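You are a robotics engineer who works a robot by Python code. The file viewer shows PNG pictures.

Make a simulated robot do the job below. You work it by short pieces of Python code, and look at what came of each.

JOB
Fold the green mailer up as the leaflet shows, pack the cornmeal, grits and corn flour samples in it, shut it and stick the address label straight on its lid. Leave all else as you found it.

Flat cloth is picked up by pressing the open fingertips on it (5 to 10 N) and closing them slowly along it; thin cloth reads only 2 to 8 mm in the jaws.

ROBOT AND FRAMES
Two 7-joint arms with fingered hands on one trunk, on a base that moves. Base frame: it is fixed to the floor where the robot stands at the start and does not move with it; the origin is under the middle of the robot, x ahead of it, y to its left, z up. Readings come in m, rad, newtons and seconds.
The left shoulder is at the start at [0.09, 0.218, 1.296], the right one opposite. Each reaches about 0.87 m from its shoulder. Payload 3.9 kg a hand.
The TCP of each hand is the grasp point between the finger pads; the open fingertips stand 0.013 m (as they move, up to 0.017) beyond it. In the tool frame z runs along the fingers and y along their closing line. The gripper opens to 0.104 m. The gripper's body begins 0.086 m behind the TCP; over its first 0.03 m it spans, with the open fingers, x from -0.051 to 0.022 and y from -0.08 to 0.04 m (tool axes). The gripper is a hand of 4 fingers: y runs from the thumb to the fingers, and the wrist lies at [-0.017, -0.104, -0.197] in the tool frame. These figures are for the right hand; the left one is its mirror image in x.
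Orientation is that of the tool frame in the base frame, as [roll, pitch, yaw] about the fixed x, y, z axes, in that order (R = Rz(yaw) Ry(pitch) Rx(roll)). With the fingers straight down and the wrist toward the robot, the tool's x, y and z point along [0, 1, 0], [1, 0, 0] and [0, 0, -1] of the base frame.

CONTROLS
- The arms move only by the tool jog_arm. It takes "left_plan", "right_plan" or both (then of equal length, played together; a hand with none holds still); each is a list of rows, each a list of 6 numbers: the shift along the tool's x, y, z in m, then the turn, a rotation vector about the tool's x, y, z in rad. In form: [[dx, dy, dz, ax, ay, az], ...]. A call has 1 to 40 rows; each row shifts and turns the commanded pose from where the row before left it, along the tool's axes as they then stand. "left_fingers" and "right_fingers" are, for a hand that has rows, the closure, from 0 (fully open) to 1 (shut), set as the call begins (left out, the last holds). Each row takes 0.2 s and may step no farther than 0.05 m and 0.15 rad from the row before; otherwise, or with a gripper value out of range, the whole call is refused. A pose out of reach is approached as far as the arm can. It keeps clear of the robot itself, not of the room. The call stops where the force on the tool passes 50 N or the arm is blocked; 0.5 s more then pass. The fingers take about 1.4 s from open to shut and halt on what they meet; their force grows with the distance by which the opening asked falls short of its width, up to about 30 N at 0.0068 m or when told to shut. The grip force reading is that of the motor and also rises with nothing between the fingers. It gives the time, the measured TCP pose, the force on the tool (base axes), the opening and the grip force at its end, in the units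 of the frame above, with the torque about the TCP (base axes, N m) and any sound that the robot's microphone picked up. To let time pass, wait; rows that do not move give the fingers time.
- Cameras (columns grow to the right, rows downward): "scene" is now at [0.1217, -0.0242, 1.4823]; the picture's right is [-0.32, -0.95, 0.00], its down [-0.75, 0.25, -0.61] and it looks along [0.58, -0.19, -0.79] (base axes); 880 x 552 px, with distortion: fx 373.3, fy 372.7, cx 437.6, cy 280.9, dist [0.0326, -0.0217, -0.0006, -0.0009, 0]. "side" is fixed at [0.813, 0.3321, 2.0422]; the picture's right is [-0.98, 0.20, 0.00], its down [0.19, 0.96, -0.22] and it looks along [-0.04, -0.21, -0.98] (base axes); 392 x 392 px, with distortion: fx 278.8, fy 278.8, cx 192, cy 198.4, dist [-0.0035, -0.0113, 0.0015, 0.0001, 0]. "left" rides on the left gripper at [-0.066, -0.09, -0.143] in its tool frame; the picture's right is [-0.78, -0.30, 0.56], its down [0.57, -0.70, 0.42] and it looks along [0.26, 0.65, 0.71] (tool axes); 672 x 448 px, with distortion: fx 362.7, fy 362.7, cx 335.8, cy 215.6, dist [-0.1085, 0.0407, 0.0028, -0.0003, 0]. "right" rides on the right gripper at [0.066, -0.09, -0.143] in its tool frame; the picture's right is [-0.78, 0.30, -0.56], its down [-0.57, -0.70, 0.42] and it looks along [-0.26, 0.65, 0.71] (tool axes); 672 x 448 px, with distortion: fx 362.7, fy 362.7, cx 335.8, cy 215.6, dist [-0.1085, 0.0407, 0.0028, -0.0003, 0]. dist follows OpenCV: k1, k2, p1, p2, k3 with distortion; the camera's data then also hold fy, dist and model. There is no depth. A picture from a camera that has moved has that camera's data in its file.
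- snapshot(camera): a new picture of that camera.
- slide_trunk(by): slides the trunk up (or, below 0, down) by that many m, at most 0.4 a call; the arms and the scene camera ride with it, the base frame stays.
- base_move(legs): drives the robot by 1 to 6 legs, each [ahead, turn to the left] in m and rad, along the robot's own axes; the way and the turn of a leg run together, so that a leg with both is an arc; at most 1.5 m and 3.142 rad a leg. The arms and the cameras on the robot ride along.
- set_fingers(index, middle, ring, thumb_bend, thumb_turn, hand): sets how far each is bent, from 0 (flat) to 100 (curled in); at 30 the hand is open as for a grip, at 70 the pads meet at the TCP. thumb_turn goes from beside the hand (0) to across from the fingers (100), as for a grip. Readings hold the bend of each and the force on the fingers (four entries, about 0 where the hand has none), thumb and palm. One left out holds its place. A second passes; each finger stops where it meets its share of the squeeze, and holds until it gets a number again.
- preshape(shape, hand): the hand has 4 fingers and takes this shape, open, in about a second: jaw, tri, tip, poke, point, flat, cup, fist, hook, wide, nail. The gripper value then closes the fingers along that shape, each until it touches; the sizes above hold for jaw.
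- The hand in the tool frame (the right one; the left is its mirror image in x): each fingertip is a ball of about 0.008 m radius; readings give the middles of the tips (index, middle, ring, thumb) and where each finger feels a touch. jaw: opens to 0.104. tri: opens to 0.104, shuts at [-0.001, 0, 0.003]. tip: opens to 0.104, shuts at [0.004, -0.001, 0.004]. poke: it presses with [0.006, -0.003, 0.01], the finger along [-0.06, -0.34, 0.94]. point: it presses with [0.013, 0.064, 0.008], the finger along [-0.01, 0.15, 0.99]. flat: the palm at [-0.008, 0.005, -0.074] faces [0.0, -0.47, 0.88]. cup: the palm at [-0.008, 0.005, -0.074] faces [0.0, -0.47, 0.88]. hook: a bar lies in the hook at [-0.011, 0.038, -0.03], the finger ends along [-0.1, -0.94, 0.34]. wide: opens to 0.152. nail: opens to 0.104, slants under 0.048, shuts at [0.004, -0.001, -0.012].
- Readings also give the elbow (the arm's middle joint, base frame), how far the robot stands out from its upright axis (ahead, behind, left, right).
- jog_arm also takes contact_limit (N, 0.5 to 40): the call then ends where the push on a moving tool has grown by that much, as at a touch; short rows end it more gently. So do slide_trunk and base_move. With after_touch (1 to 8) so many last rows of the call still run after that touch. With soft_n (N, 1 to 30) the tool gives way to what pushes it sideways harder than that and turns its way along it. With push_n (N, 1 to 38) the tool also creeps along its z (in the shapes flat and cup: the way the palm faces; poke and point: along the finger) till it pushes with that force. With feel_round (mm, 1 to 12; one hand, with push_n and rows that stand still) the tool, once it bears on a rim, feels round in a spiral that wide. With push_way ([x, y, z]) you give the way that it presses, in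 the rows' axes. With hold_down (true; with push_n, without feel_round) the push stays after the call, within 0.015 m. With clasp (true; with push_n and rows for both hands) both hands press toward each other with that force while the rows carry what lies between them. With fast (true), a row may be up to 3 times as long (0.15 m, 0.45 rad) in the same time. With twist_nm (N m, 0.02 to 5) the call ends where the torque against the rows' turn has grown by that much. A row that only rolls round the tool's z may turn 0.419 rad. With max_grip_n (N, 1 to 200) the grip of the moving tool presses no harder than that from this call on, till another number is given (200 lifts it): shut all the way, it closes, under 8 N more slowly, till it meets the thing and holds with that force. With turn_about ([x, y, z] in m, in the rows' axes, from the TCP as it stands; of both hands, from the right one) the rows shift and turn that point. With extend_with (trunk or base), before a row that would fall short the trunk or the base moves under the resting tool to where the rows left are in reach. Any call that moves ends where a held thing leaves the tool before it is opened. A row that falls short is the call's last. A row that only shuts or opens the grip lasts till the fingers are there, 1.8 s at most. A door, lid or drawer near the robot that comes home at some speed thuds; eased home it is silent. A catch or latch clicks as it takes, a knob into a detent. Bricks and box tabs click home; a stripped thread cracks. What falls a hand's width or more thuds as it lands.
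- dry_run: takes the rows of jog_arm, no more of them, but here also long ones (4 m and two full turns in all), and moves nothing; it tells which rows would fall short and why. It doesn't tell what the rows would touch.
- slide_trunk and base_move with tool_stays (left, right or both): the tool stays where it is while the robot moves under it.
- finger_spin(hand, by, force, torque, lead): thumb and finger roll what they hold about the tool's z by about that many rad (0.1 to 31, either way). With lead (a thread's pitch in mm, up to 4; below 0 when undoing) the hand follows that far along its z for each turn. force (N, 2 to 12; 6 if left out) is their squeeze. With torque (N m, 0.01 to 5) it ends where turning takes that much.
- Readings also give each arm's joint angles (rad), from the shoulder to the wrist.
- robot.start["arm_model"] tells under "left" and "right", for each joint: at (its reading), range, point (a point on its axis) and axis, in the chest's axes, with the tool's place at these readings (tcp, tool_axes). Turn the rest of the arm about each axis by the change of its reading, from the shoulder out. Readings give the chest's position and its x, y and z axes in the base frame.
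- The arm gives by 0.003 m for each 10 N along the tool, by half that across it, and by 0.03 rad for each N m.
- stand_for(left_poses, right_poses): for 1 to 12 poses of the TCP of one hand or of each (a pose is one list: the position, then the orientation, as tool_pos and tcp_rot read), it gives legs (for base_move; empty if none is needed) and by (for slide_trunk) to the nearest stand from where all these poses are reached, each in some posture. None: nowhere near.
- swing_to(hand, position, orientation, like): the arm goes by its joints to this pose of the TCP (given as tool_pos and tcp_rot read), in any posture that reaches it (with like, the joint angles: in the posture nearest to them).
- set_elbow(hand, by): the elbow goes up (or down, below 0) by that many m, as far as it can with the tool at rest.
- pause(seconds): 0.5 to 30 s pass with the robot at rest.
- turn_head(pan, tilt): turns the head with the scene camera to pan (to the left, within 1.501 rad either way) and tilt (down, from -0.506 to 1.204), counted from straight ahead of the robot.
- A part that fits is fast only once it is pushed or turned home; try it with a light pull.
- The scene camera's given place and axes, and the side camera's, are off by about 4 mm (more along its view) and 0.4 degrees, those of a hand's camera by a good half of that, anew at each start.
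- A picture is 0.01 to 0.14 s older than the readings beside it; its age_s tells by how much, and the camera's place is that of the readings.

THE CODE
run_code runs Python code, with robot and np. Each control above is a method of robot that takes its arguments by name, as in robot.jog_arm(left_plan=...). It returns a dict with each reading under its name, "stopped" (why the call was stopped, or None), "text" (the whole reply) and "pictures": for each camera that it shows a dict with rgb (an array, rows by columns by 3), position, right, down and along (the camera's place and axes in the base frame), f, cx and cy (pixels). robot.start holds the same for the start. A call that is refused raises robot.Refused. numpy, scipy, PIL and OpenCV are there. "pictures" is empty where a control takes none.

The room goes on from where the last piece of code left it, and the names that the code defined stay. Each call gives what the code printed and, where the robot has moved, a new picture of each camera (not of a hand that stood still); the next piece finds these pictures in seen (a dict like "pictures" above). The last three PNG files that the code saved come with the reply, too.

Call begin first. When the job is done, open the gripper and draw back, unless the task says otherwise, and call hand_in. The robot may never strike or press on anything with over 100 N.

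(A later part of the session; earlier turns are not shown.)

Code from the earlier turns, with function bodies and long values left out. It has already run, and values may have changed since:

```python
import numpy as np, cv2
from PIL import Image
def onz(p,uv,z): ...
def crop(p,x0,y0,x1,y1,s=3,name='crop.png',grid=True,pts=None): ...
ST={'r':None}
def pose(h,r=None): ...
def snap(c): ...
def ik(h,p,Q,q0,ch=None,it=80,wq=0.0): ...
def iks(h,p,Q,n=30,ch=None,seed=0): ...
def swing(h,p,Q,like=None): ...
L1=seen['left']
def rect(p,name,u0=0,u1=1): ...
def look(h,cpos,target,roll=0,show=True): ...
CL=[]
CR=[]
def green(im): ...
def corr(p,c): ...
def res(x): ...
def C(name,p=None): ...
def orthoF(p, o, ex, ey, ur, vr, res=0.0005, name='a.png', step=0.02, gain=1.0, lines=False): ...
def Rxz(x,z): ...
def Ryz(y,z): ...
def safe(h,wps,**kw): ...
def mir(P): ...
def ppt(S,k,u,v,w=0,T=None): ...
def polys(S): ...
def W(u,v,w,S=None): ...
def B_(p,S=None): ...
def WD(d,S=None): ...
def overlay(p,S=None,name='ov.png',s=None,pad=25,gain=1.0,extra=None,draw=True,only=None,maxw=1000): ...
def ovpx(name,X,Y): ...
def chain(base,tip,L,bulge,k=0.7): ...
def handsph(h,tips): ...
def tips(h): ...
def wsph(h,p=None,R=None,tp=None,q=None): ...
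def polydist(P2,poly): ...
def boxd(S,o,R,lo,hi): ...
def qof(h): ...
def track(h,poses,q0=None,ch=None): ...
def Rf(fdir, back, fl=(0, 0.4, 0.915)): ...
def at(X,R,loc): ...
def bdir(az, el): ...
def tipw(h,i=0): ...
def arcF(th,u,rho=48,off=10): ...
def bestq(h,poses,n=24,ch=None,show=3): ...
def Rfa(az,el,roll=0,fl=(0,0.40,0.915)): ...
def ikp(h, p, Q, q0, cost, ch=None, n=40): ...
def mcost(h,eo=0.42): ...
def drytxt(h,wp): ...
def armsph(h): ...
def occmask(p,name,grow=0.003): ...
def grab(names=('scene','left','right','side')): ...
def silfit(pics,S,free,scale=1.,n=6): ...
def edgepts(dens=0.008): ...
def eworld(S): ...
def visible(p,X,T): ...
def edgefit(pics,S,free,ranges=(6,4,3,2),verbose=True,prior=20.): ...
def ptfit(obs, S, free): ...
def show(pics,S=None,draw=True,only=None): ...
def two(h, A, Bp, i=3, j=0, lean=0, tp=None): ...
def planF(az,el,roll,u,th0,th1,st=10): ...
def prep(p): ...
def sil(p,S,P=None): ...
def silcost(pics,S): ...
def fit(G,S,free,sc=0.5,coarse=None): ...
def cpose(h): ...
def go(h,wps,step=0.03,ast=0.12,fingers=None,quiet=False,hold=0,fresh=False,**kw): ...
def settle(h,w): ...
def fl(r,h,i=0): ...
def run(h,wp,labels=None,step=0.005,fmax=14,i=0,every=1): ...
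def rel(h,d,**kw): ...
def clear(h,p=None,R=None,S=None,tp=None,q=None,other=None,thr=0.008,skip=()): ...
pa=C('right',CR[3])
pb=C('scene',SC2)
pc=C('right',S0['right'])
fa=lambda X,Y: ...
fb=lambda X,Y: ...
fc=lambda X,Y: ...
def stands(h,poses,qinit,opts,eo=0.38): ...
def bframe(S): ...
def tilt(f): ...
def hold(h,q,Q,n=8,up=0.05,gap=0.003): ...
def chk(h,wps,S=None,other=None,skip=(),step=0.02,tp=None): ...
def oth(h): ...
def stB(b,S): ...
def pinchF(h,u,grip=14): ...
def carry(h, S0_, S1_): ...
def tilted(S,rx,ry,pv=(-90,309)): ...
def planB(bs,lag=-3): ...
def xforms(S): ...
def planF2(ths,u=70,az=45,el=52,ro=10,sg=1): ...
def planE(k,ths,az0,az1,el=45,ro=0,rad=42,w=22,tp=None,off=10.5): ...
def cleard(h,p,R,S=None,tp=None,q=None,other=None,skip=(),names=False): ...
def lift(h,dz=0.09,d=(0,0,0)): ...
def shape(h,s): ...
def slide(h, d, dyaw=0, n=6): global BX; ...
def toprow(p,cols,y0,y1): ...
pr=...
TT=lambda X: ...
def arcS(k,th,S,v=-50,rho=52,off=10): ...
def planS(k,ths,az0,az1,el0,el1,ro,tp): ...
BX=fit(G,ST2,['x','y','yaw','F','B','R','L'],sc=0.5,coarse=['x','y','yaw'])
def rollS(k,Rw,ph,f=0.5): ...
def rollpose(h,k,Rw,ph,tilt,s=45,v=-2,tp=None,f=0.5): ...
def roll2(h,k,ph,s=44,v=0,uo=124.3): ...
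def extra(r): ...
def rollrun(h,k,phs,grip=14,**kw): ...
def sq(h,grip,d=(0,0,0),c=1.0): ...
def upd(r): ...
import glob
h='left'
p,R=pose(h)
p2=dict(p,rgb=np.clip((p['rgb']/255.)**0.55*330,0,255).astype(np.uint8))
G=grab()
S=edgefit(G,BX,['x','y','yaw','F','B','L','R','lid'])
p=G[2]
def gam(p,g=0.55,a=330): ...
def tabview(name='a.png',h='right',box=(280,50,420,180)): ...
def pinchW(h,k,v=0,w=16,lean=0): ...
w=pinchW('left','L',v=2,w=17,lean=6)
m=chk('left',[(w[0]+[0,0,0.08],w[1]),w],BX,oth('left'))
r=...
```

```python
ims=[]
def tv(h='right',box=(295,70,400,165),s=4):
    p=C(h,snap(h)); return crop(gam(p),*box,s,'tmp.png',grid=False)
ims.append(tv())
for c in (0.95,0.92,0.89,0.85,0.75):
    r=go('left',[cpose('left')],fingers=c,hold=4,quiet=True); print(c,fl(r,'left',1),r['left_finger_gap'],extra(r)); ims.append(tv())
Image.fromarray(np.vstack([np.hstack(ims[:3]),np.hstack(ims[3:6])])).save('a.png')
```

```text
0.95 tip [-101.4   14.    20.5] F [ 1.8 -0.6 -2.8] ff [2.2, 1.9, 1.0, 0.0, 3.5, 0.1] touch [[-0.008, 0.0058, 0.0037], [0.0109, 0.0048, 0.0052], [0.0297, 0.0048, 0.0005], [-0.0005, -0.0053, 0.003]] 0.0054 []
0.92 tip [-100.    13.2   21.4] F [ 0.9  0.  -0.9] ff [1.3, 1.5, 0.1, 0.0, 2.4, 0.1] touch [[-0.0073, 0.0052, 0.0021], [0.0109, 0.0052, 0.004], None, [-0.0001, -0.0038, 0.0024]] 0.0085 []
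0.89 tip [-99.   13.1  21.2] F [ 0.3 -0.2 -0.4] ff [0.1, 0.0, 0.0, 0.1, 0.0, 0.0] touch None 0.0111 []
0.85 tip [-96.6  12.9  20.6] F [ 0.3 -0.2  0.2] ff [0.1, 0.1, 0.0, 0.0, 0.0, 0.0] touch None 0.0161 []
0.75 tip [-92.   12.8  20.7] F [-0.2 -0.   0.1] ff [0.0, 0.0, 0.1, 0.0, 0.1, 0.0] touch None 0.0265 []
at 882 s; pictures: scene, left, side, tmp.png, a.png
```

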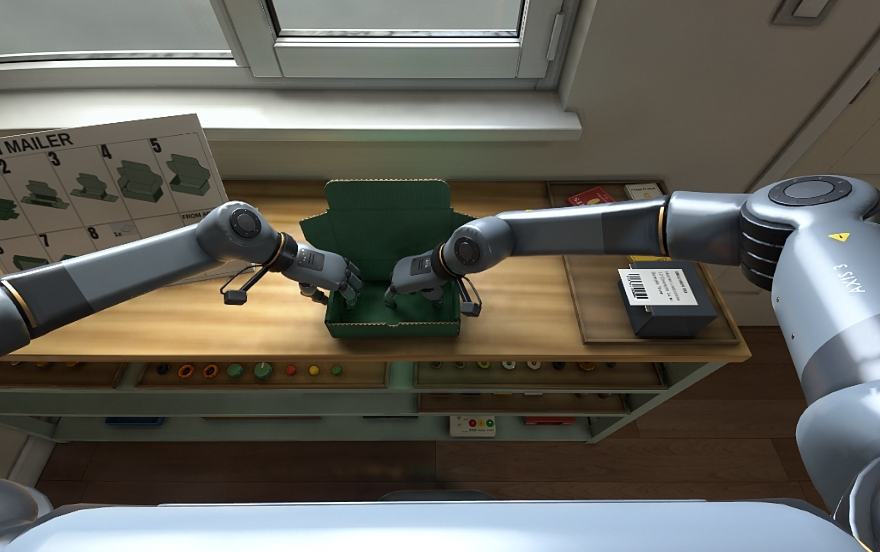

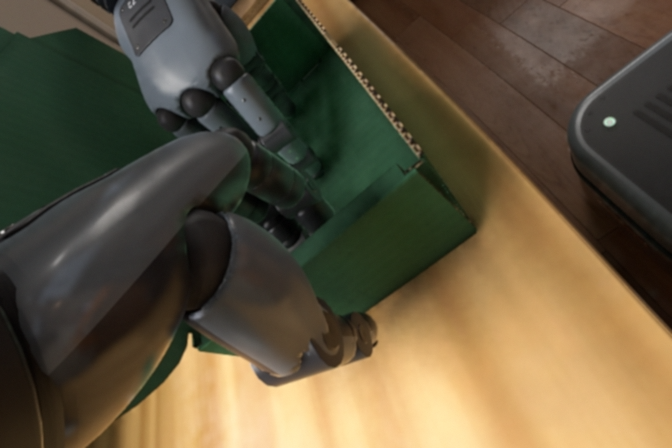

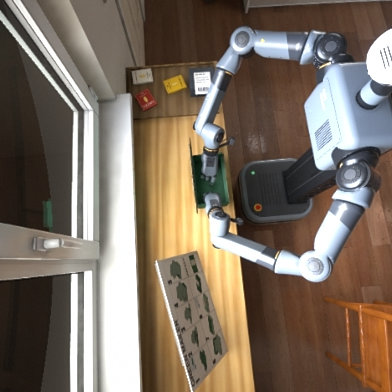

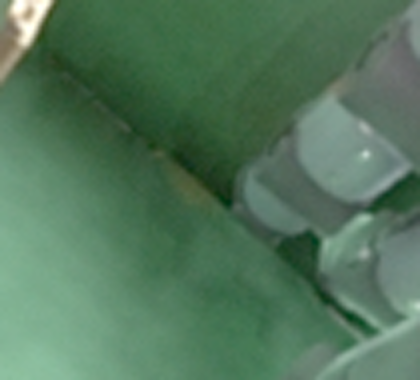

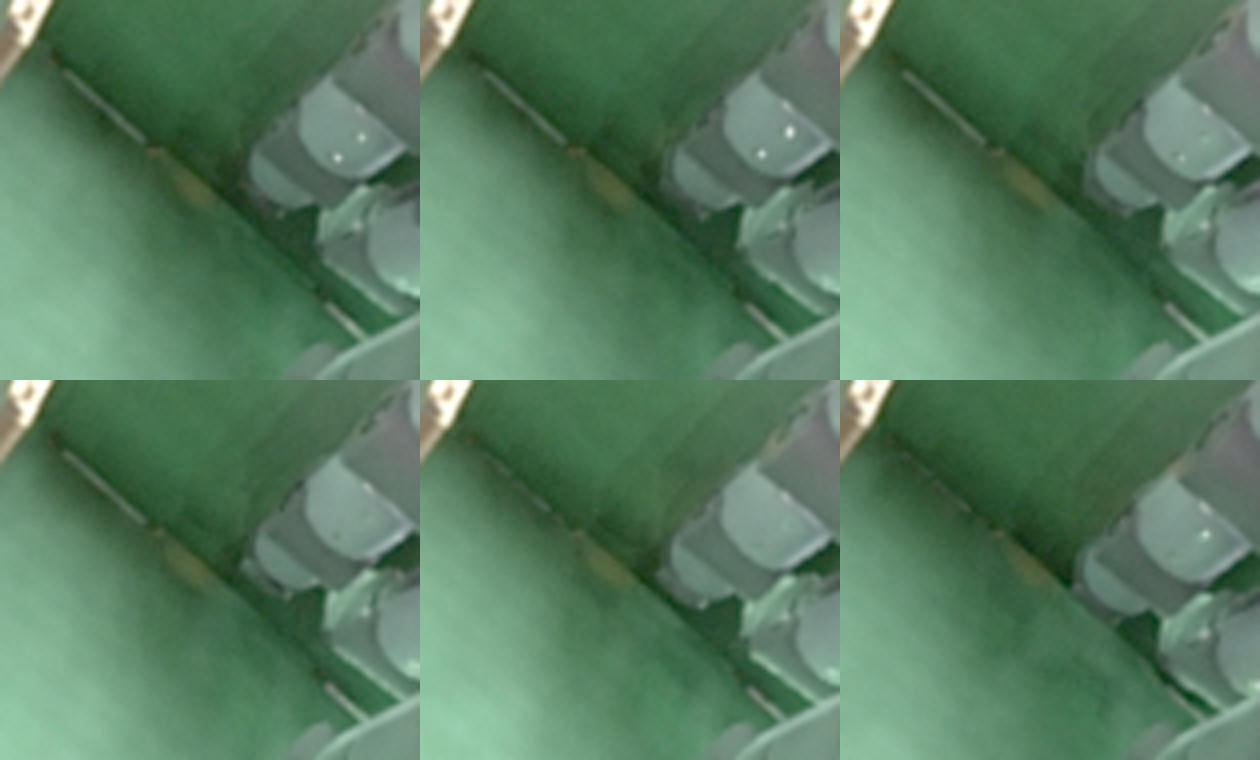

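```python
print(ST.keys())
r=go('left',[cpose('left')],fingers=0.55,hold=3,quiet=True)
p,R=pose('left'); r=go('left',[(p+[0,0,0.10],R)],step=0.012,quiet=True,fresh=True)
pL=tabview('a.png')
p,R=pose('right'); r=go('right',[(p+[0,0,0.03],R),(p+[0,0,0.13]+WD([0,-0.01,0]),R)],step=0.02,quiet=True,fresh=True)
shape('right','jaw'); r=go('right',[cpose('right')],fingers=0.55,hold=5,quiet=True)
G=grab(); S=edgefit(G,BX,['x','y','yaw','F','B','L','R','lid']); BX.update({k_:S[k_] for k_ in ['x','y','yaw','F','B','lid']})
crop(gam(G[1]),260,60,400,200,7,'b.png')
```

```text
dict_keys(['r'])
x=0.6627(0.1) y=0.0065(0.1) yaw=-6.1(0.1) F=86.4(0.1) B=85.6(0.4) L=90.5(0.1) R=89.6(0.2) lid=1.6(0.6)
at 892 s; pictures: scene, right, left, side, a.png, b.png
```

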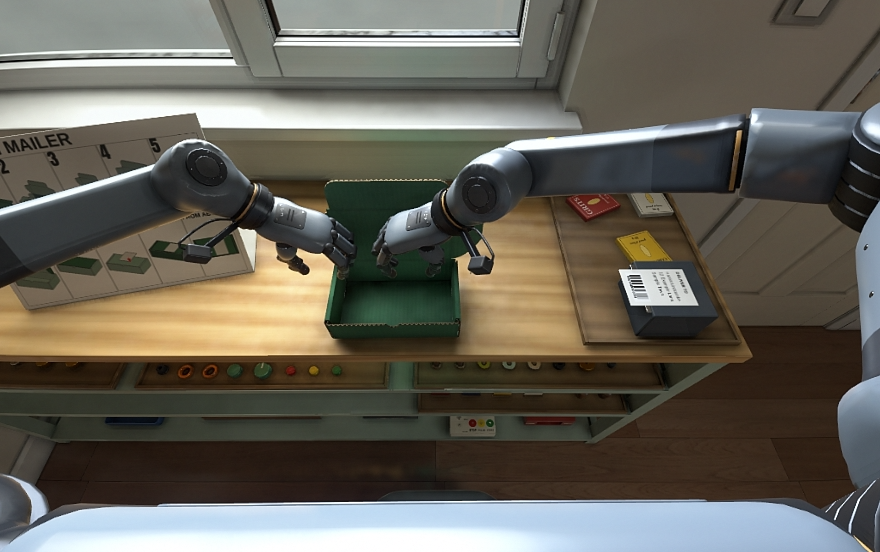

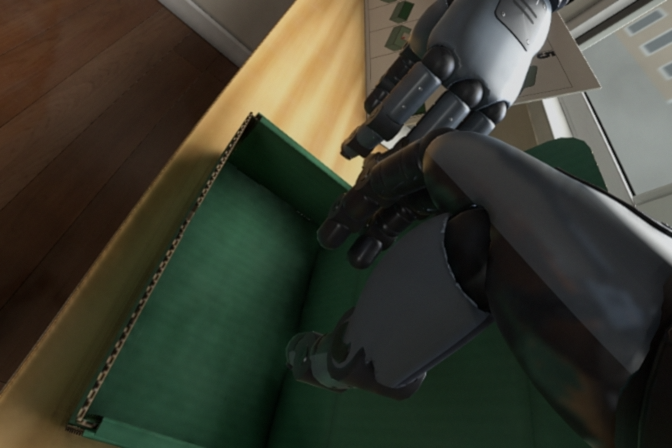

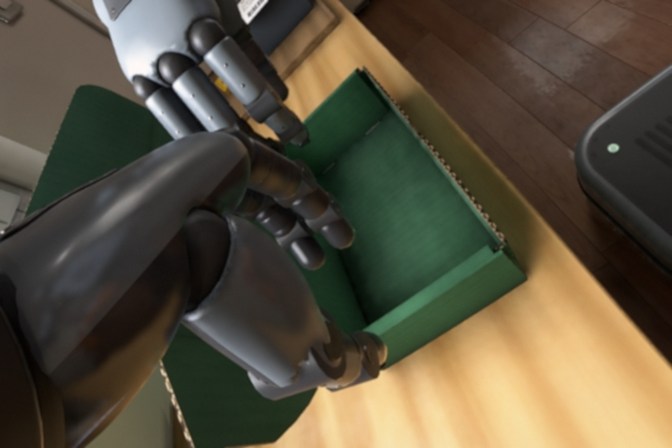

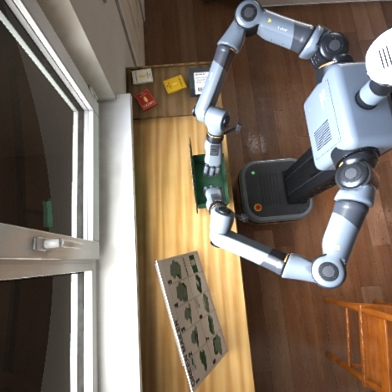

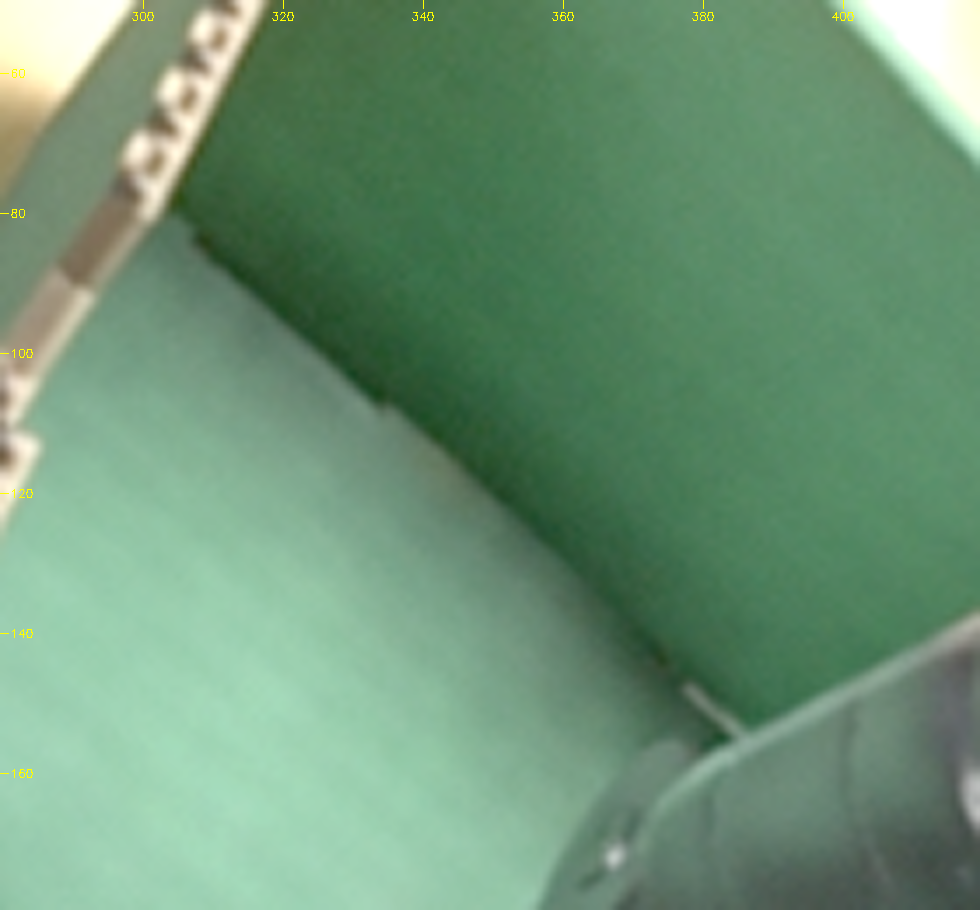

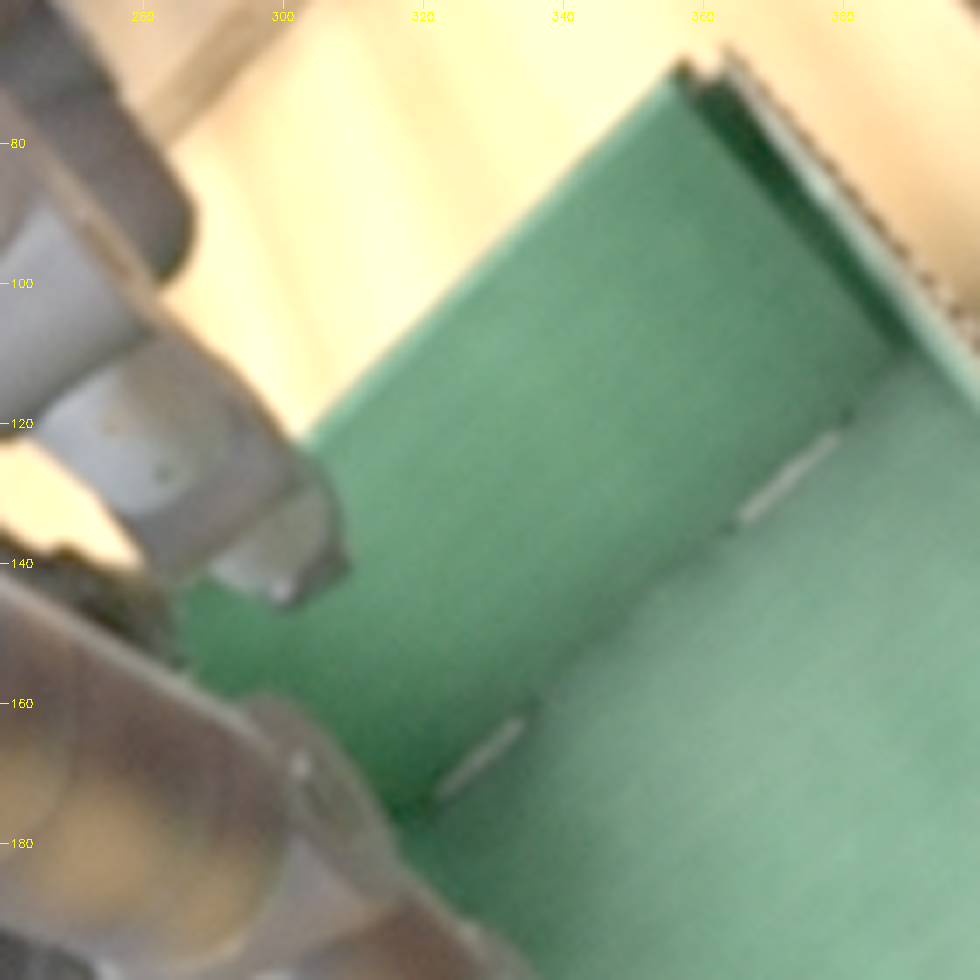

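```python
w=pinchW('right','R',v=-6,w=18,lean=6)
m=chk('right',[(w[0]+[0,0,0.09],w[1]),w],BX,oth('right'))
ims=[]
def tvl(): return tv('left',(305,100,400,190),4)
if m['ok']:
    go('right',[(w[0]+[0,0,0.09],w[1]),w],step=0.015,quiet=True); settle('right',w)
    r=go('right',[w],fingers=0.85,hold=5,quiet=True); print(fl(r,'right',1),B_(tipw('right',3)))
    sq('right',30); ims.append(tvl())
    for c in (0.95,0.92,0.89,0.85,0.75):
        r=go('right',[cpose('right')],fingers=c,hold=4,quiet=True); print(c,fl(r,'right',1),r['right_finger_gap'],extra(r)); ims.append(tvl())
    Image.fromarray(np.vstack([np.hstack(ims[:3]),np.hstack(ims[3:6])])).save('a.png')
```

```text
chk right  | every row is in reach
tip [94.7  5.3 19. ] F [-0.1  0.   0. ] ff [0.1, 0.0, 0.2, 0.0, 0.1, 0.0] touch None [127.832   -5.5105  18.3527]
30  tip [101.5   5.   19.8] F [-0.1 -0.1  0.1] ff [18.1, 6.7, 4.6, 0.0, 29.2, 0.0] thumb [120.  -6.  18.] gap 0.0023 []
0.95 tip [99.8  4.8 19.3] F [-0.1 -0.  -0.1] ff [1.1, 0.5, 0.7, 0.0, 1.9, 0.0] touch [[0.0081, 0.0041, 0.0047], [-0.0105, 0.0034, 0.0035], [-0.0294, 0.0033, 0.0013], [-0.0001, -0.0042, 0.0032]] 0.0083 []
0.92 tip [100.2   5.   19. ] F [-0.   0.1 -0.4] ff [0.6, 0.2, 0.4, 0.0, 1.2, 0.0] touch [[0.008, 0.0047, 0.0039], None, [-0.0297, 0.0031, 0.0005], [-0.0013, -0.0063, 0.0031]] 0.0098 []
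0.89 tip [99.2  5.3 19.2] F [ 0.   0.2 -0.2] ff [0.2, 0.1, 0.0, 0.1, 0.1, 0.1] touch None 0.01 []
0.85 tip [94.5  5.6 19.2] F [-0.1  0.2  0. ] ff [0.1, 0.0, 0.1, 0.0, 0.0, 0.0] touch None 0.0146 []
0.75 tip [91.5  5.  18.1] F [ 0.2 -0.   0. ] ff [0.0, 0.0, 0.1, 0.1, 0.0, 0.0] touch None 0.0251 []
at 906 s; pictures: scene, right, side, tmp.png, a.png
```

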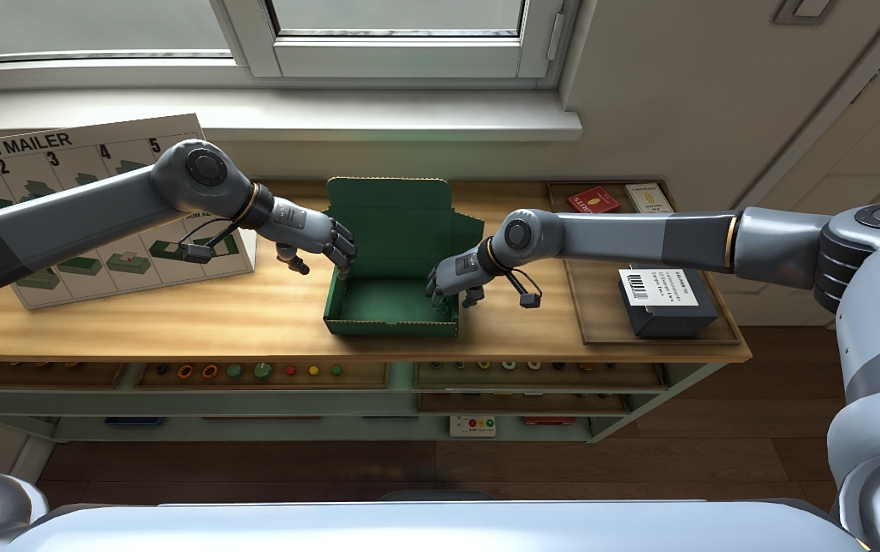

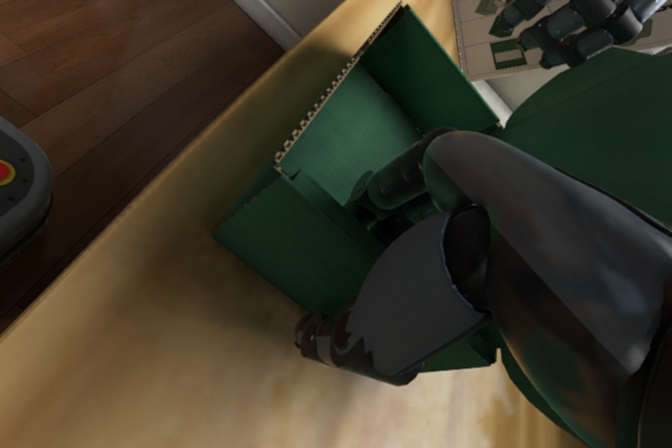

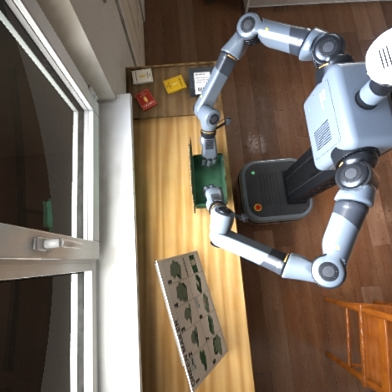

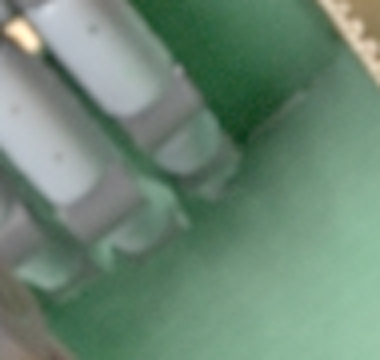

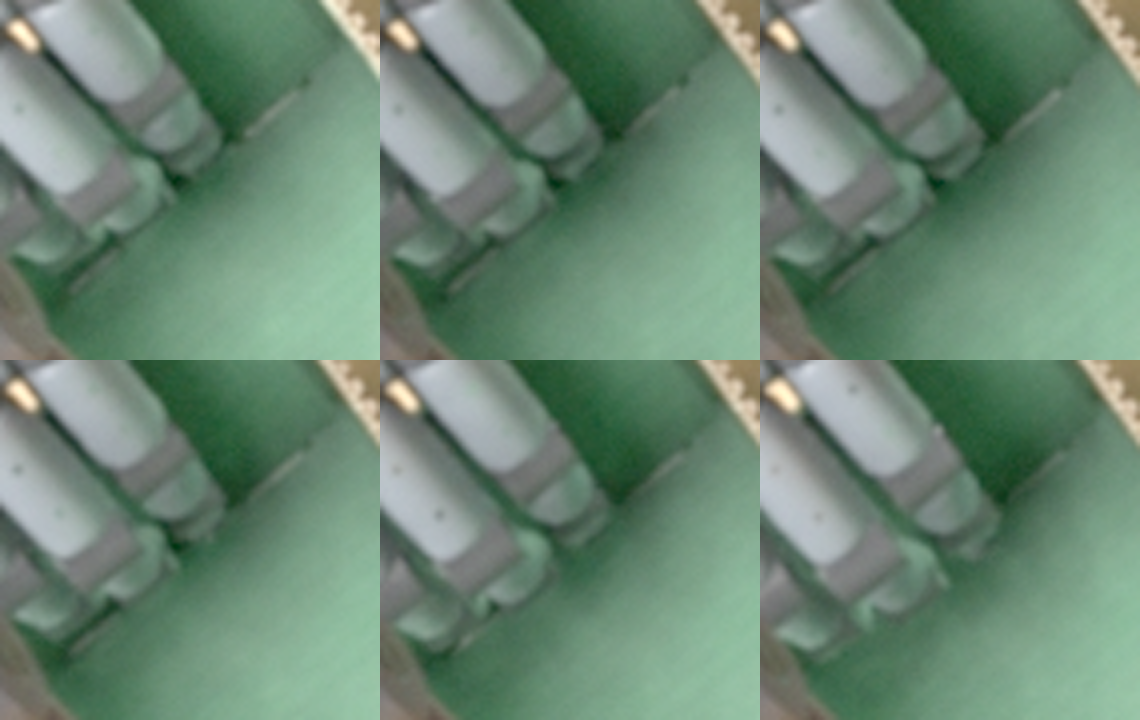

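```python
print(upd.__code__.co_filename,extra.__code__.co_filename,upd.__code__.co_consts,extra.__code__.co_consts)
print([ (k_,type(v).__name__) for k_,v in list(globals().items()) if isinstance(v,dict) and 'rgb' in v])
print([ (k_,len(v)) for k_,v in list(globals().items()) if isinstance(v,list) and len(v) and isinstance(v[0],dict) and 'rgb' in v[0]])
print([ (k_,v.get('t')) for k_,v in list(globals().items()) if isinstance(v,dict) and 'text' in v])
print(sorted(glob.glob('*.png')))
```

```text
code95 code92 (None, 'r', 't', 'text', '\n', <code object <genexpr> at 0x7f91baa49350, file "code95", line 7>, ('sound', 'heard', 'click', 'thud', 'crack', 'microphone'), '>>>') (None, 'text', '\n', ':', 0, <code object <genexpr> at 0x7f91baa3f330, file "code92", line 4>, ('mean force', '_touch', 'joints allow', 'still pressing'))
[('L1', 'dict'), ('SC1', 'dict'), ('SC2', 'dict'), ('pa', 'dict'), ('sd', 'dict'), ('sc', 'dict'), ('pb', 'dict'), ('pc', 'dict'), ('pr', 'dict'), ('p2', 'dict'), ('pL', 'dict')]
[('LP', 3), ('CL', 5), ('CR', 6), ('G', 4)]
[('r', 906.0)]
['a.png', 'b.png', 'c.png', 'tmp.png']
at 906 s; pictures: none, as the robot has not moved
```

```python
L_=[('L1',L1),('pa',pa),('pb',pb),('pc',pc),('pr',pr)]+[('CL%d'%i,p) for i,p in enumerate(CL)]+[('CR%d'%i,p) for i,p in enumerate(CR)]
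tiles=[]
for n,p in L_:
    im=cv2.resize(p['rgb'],(336,224)); cv2.putText(im,n,(5,15),0,0.5,(255,255,0),1); tiles.append(im)
while len(tiles)%4: tiles.append(np.zeros_like(tiles[0]))
Image.fromarray(np.vstack([np.hstack(tiles[i:i+4]) for i in range(0,len(tiles),4)])).save('a.png')
```

```text
at 906 s; pictures: a.png
```

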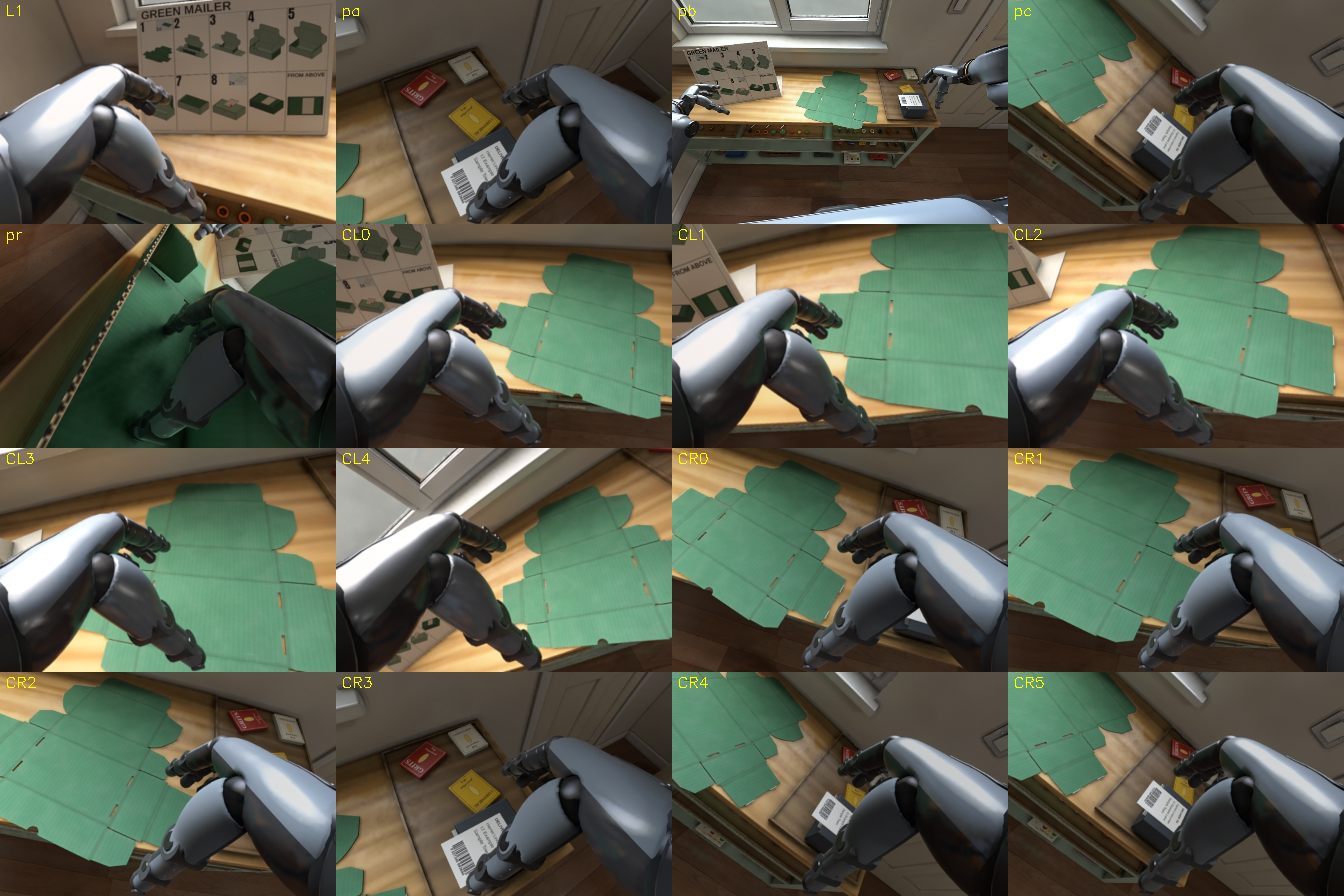

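```python
crop(CL[2],600,200,672,345,7,'a.png'); crop(CR[0],270,280,350,360,9,'b.png'); crop(CL[3],520,280,620,430,6,'c.png')
```

```text
at 906 s; pictures: a.png, b.png, c.png
```

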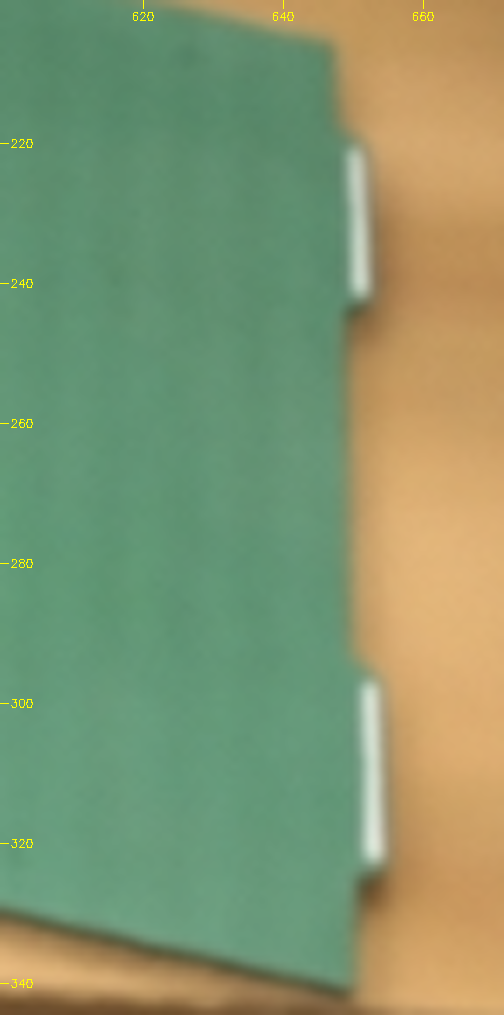

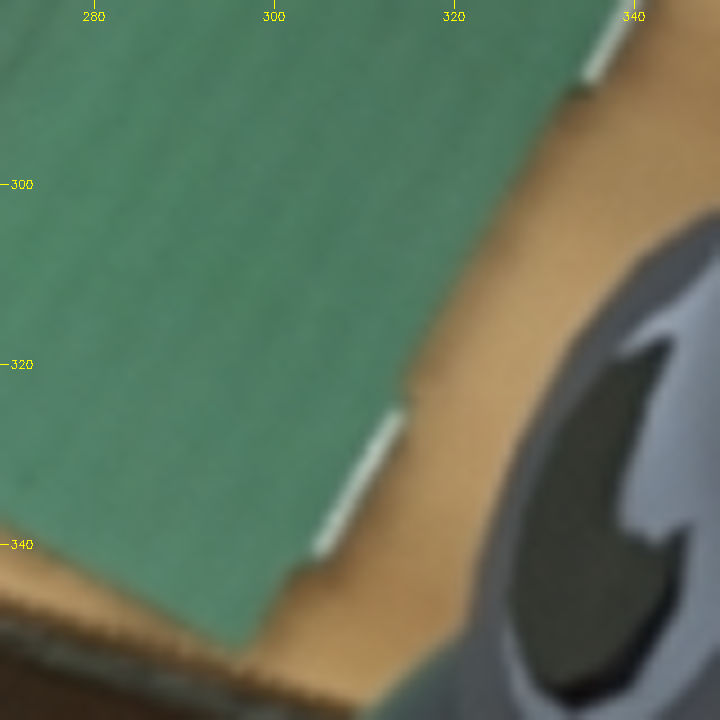

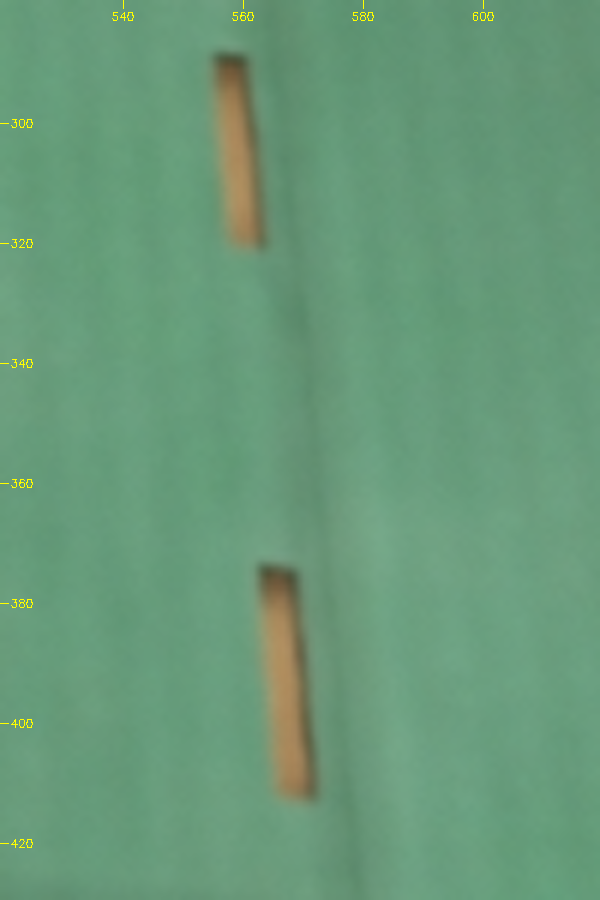

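```python
r=go('right',[cpose('right')],fingers=0.55,hold=3,quiet=True)
p,R=pose('right'); r=go('right',[(p+[0,0,0.085],R)],step=0.012,quiet=True,fresh=True)
G=grab(); S=edgefit(G,BX,['x','y','yaw','F','B','L','R','lid']); BX.update({k_:S[k_] for k_ in ['x','y','yaw','F','B','lid']})
def tvl(): return tv('left',(305,100,400,190),6)
i0=tvl()
R=pose('right')[1]; tp=tips('right')
R=Ryz(WD([-1,0,-0.25]),WD([-0.25,0,-1]))
R=Ryz(WD([-np.cos(0.3),0,np.sin(0.3)]),WD([-np.sin(0.3),0,-np.cos(0.3)]))
w=at(W(109.5,-5,74),R,tp[1])
m=chk('right',[(w[0]+[0,0,0.03],R),(w[0]+[0,0,0.004],R)],BX,oth('right'))
if m['ok']:
    go('right',[(w[0]+[0,0,0.03],R),(w[0]+[0,0,0.005],R)],quiet=True); settle('right',(w[0]+[0,0,0.004],R))
    r=go('right',[(w[0]-[0,0,0.008],R)],step=0.001,contact_limit=1.5,quiet=True); print(r['stopped'],fl(r,'right',1))
    for i in range(6):
        r=rel('right',[0,0,-1],hold=2); print(fl(r,'right',1),extra(r))
        if r['right_wrist_force'][2]>9: break
    i1=tvl()
    r=rel('right',[0,0,30],step=0.005); print(extra(r)); i2=tvl()
    Image.fromarray(np.hstack([i0,i1,i2])).save('a.png')
```

```text
x=0.6688(0.1) y=0.0065(0.2) yaw=-7.7(0.1) F=84.8(0.2) B=84.8(0.4) L=90.4(0.2) R=88.1(0.2) lid=2.9(0.5)
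chk right R/idxT:5 Rs/idxT:4 Ri/idxT:4 | every row is in reach
stopped in row 8 (right hand): the force on the tool changed by as much as was asked; the commanded pose now lies on the row's line, as far along as the tool got tip [108.8  -3.2  72.1] F [-0.2  0.2  0.7] ff [0.5, 0.3, 0.1, 0.0, 0.0, 0.0] touch [[0.0099, 0.0291, 0.0113], [-0.0113, 0.0292, 0.0109], None, None]
tip [109.2  -2.9  72.2] F [ 0.1 -0.1  1.9] ff [0.1, 2.0, 0.0, 0.0, 0.0, 0.0] touch [None, [-0.011, 0.0286, 0.0118], None, None] []
tip [109.8  -3.8  71.8] F [-0.1  0.1  3.2] ff [1.1, 1.5, 0.0, 0.1, 0.0, 0.0] touch [[0.0098, 0.0285, 0.0104], [-0.0106, 0.0289, 0.01], None, None] []
>>> 915.5 heard: click, click
tip [109.5  -3.1  70.6] F [0.1 0.  4.1] ff [0.8, 3.9, 0.1, 0.0, 0.0, 0.0] touch [[0.0102, 0.0289, 0.0114], [-0.0109, 0.0289, 0.011], None, None] ['heard: click, click']
tip [109.3  -3.   71.2] F [ 0.6 -0.2  5.2] ff [0.3, 5.0, 0.1, 0.0, 0.0, 0.1] touch [None, [-0.0104, 0.0285, 0.0109], None, None] []
tip [109.3  -3.1  70.9] F [ 0.3 -0.4  7.7] ff [0.6, 6.4, 0.1, 0.0, 0.0, 0.0] touch [[0.0104, 0.0289, 0.0111], [-0.0116, 0.0291, 0.0116], None, None] []
tip [108.5  -3.6  71.4] F [-0.5 -0.5  9.1] ff [1.5, 7.6, 0.0, 0.0, 0.0, 0.2] touch [[0.01, 0.0298, 0.0114], [-0.0106, 0.0295, 0.0108], None, None] []
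[]
at 919 s; pictures: scene, right, side, tmp.png, a.png
```

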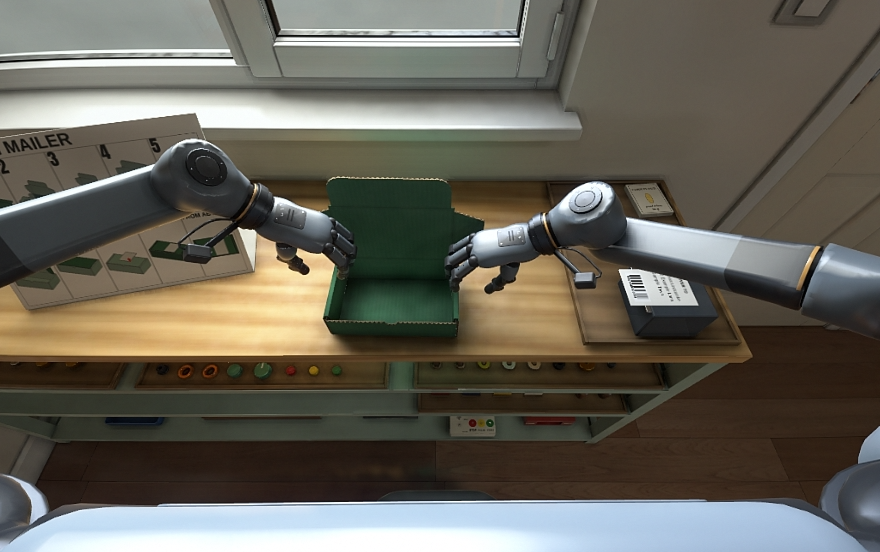

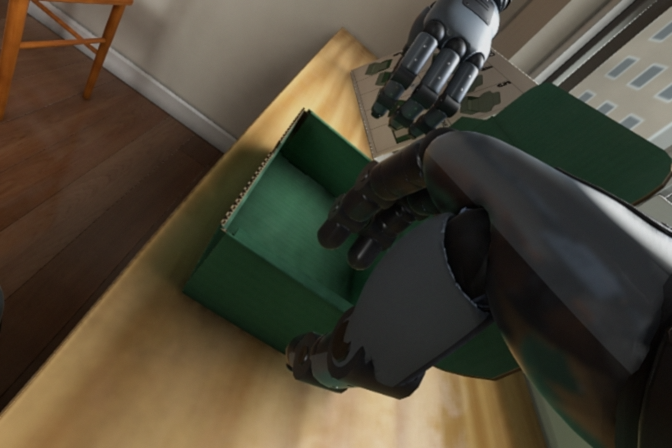

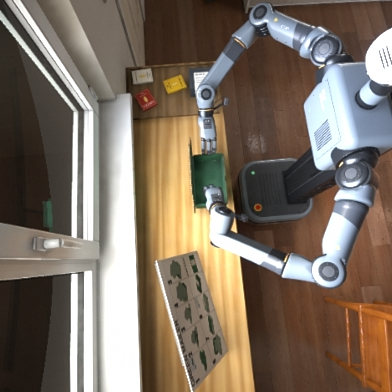

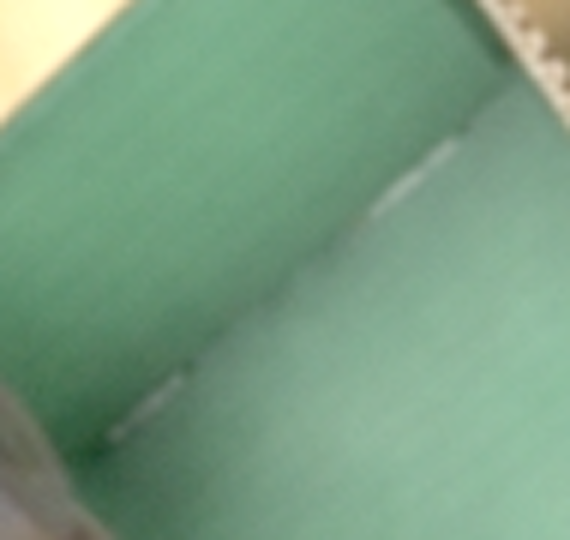

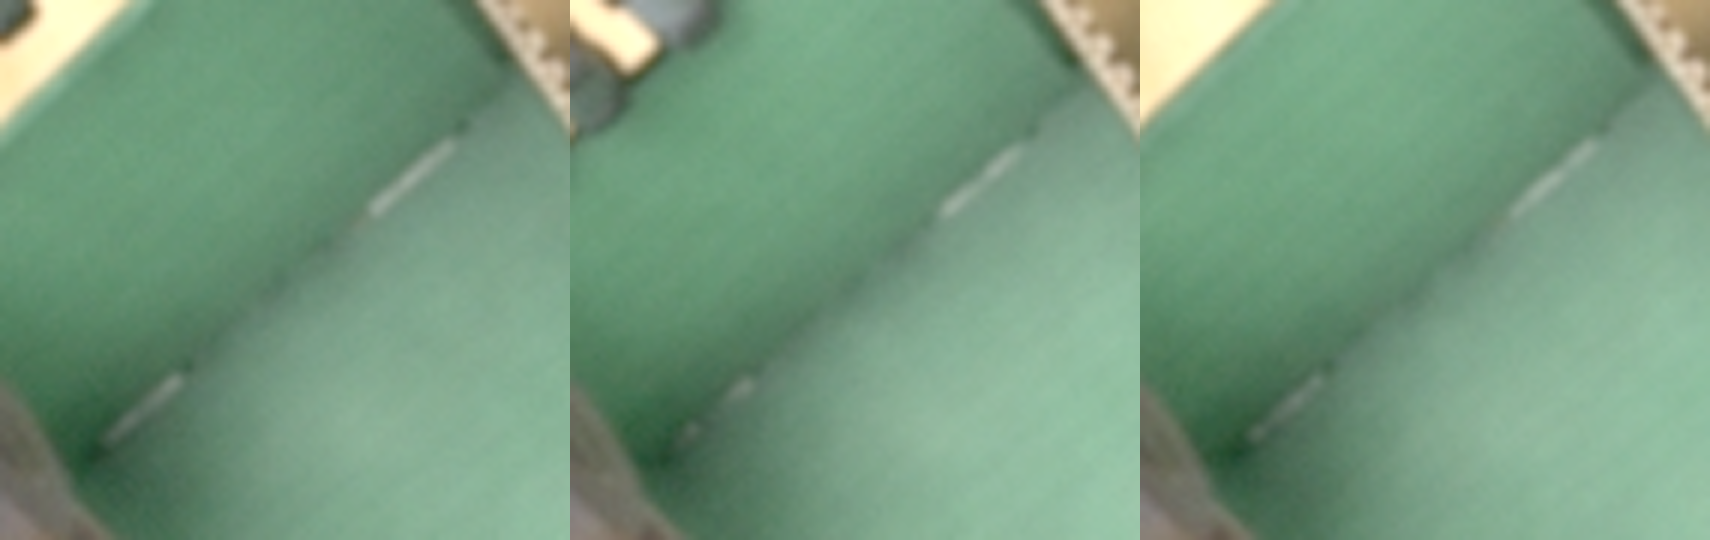

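```python
def pressSp(h,k,v=-5,F=16,u=109.5):
    su=1 if k=='R' else -1; tp=tips(h)
    R=Ryz(WD([-su*np.cos(0.3),0,np.sin(0.3)]),WD([-su*np.sin(0.3),0,-np.cos(0.3)]))
    w=at(W(su*u,v,74),R,(tp[1]+tp[0])/2)
    if np.linalg.norm(pose(h)[0]-w[0])>0.02:
        m=chk(h,[(w[0]+[0,0,0.03],R),(w[0]+[0,0,0.004],R)],BX,oth(h))
        if not m['ok']: return
        go(h,[(w[0]+[0,0,0.03],R),(w[0]+[0,0,0.005],R)],quiet=True,fresh=True)
    settle(h,(w[0]+[0,0,0.004],R))
    r=go(h,[(w[0]-[0,0,0.008],R)],step=0.001,contact_limit=1.0,quiet=True)
    for i in range(12):
        r=rel(h,[0,0,-1.2],hold=1); print('  %.1f N tip w %.1f'%(r[h+'_wrist_force'][2],B_(tipw(h,1))[2]),end=';')
        if r[h+'_wrist_force'][2]>F: break
    print(); go(h,[(w[0]+[0,0,0.008],R)],step=0.003,quiet=True,hold=3)
pressSp('right','R',v=0); pressSp('right','R',v=0)
```

```text
chk right R/idxT:6 Rs/idxT:4 Ri/idxT:4 | every row is in reach
  2.0 N tip w 70.8;  4.1 N tip w 69.9;  5.9 N tip w 71.2;  5.6 N tip w 71.0;  8.6 N tip w 71.9;  8.9 N tip w 71.0;  10.3 N tip w 70.9;  12.0 N tip w 70.8;  13.0 N tip w 70.9;  13.7 N tip w 70.4;  15.6 N tip w 71.2;  16.1 N tip w 70.9;
  1.6 N tip w 69.2;  1.9 N tip w 68.7;  3.9 N tip w 68.5;  4.3 N tip w 69.5;  5.5 N tip w 69.2;  9.1 N tip w 67.6;  10.4 N tip w 67.8;  -0.1 N tip w 59.6;  -0.3 N tip w 59.7;  -0.6 N tip w 58.5;  -0.2 N tip w 56.9;  -0.4 N tip w 54.9;
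at 944 s; pictures: scene, right, side
```

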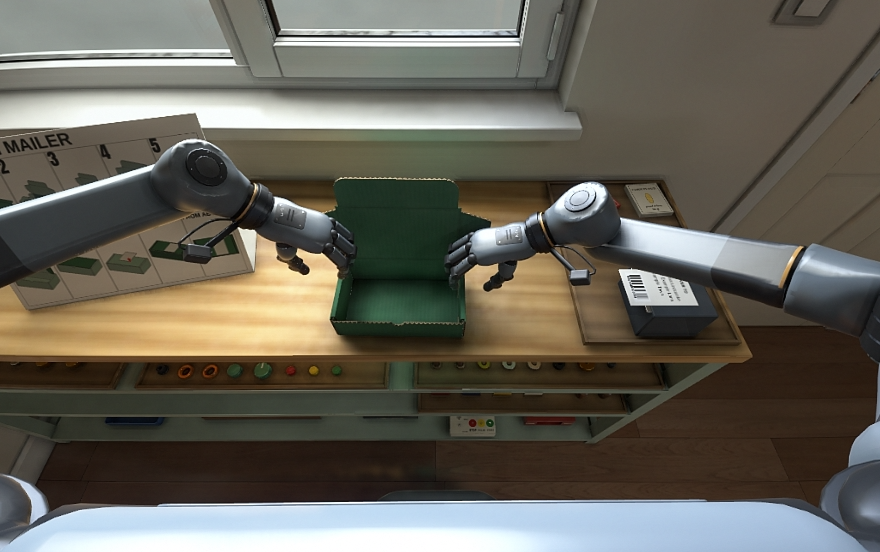

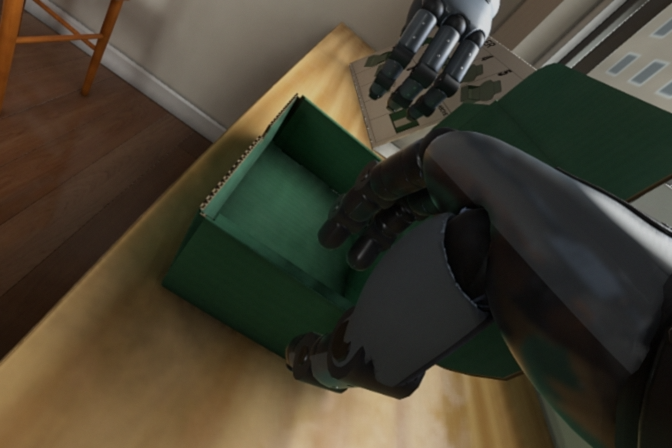

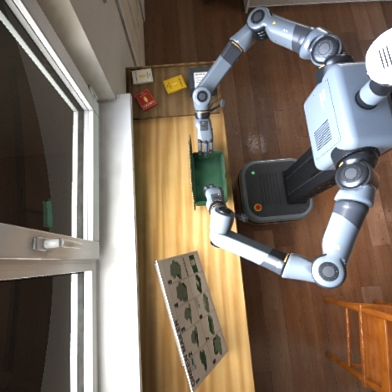

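```python
p,R=pose('right'); go('right',[(p+[0,0,0.04]+WD([0.04,0,0]),R)],quiet=True,fresh=True)
G=grab(); S=fit(G,dict(BX,y=BX['y']-0.012),['x','y','yaw','F','B','L','R','lid'],coarse=['x','y','yaw']); show(G,S)
```

```text
x=0.6676(0.1) y=-0.0044(0.2) yaw=-7.7(0.1) F=85.0(0.1) B=85.5(0.4) L=91.0(0.2) R=87.4(0.2) lid=2.2(0.6)
at 945 s; pictures: scene, right, side, a.png, b.png, c.png
```

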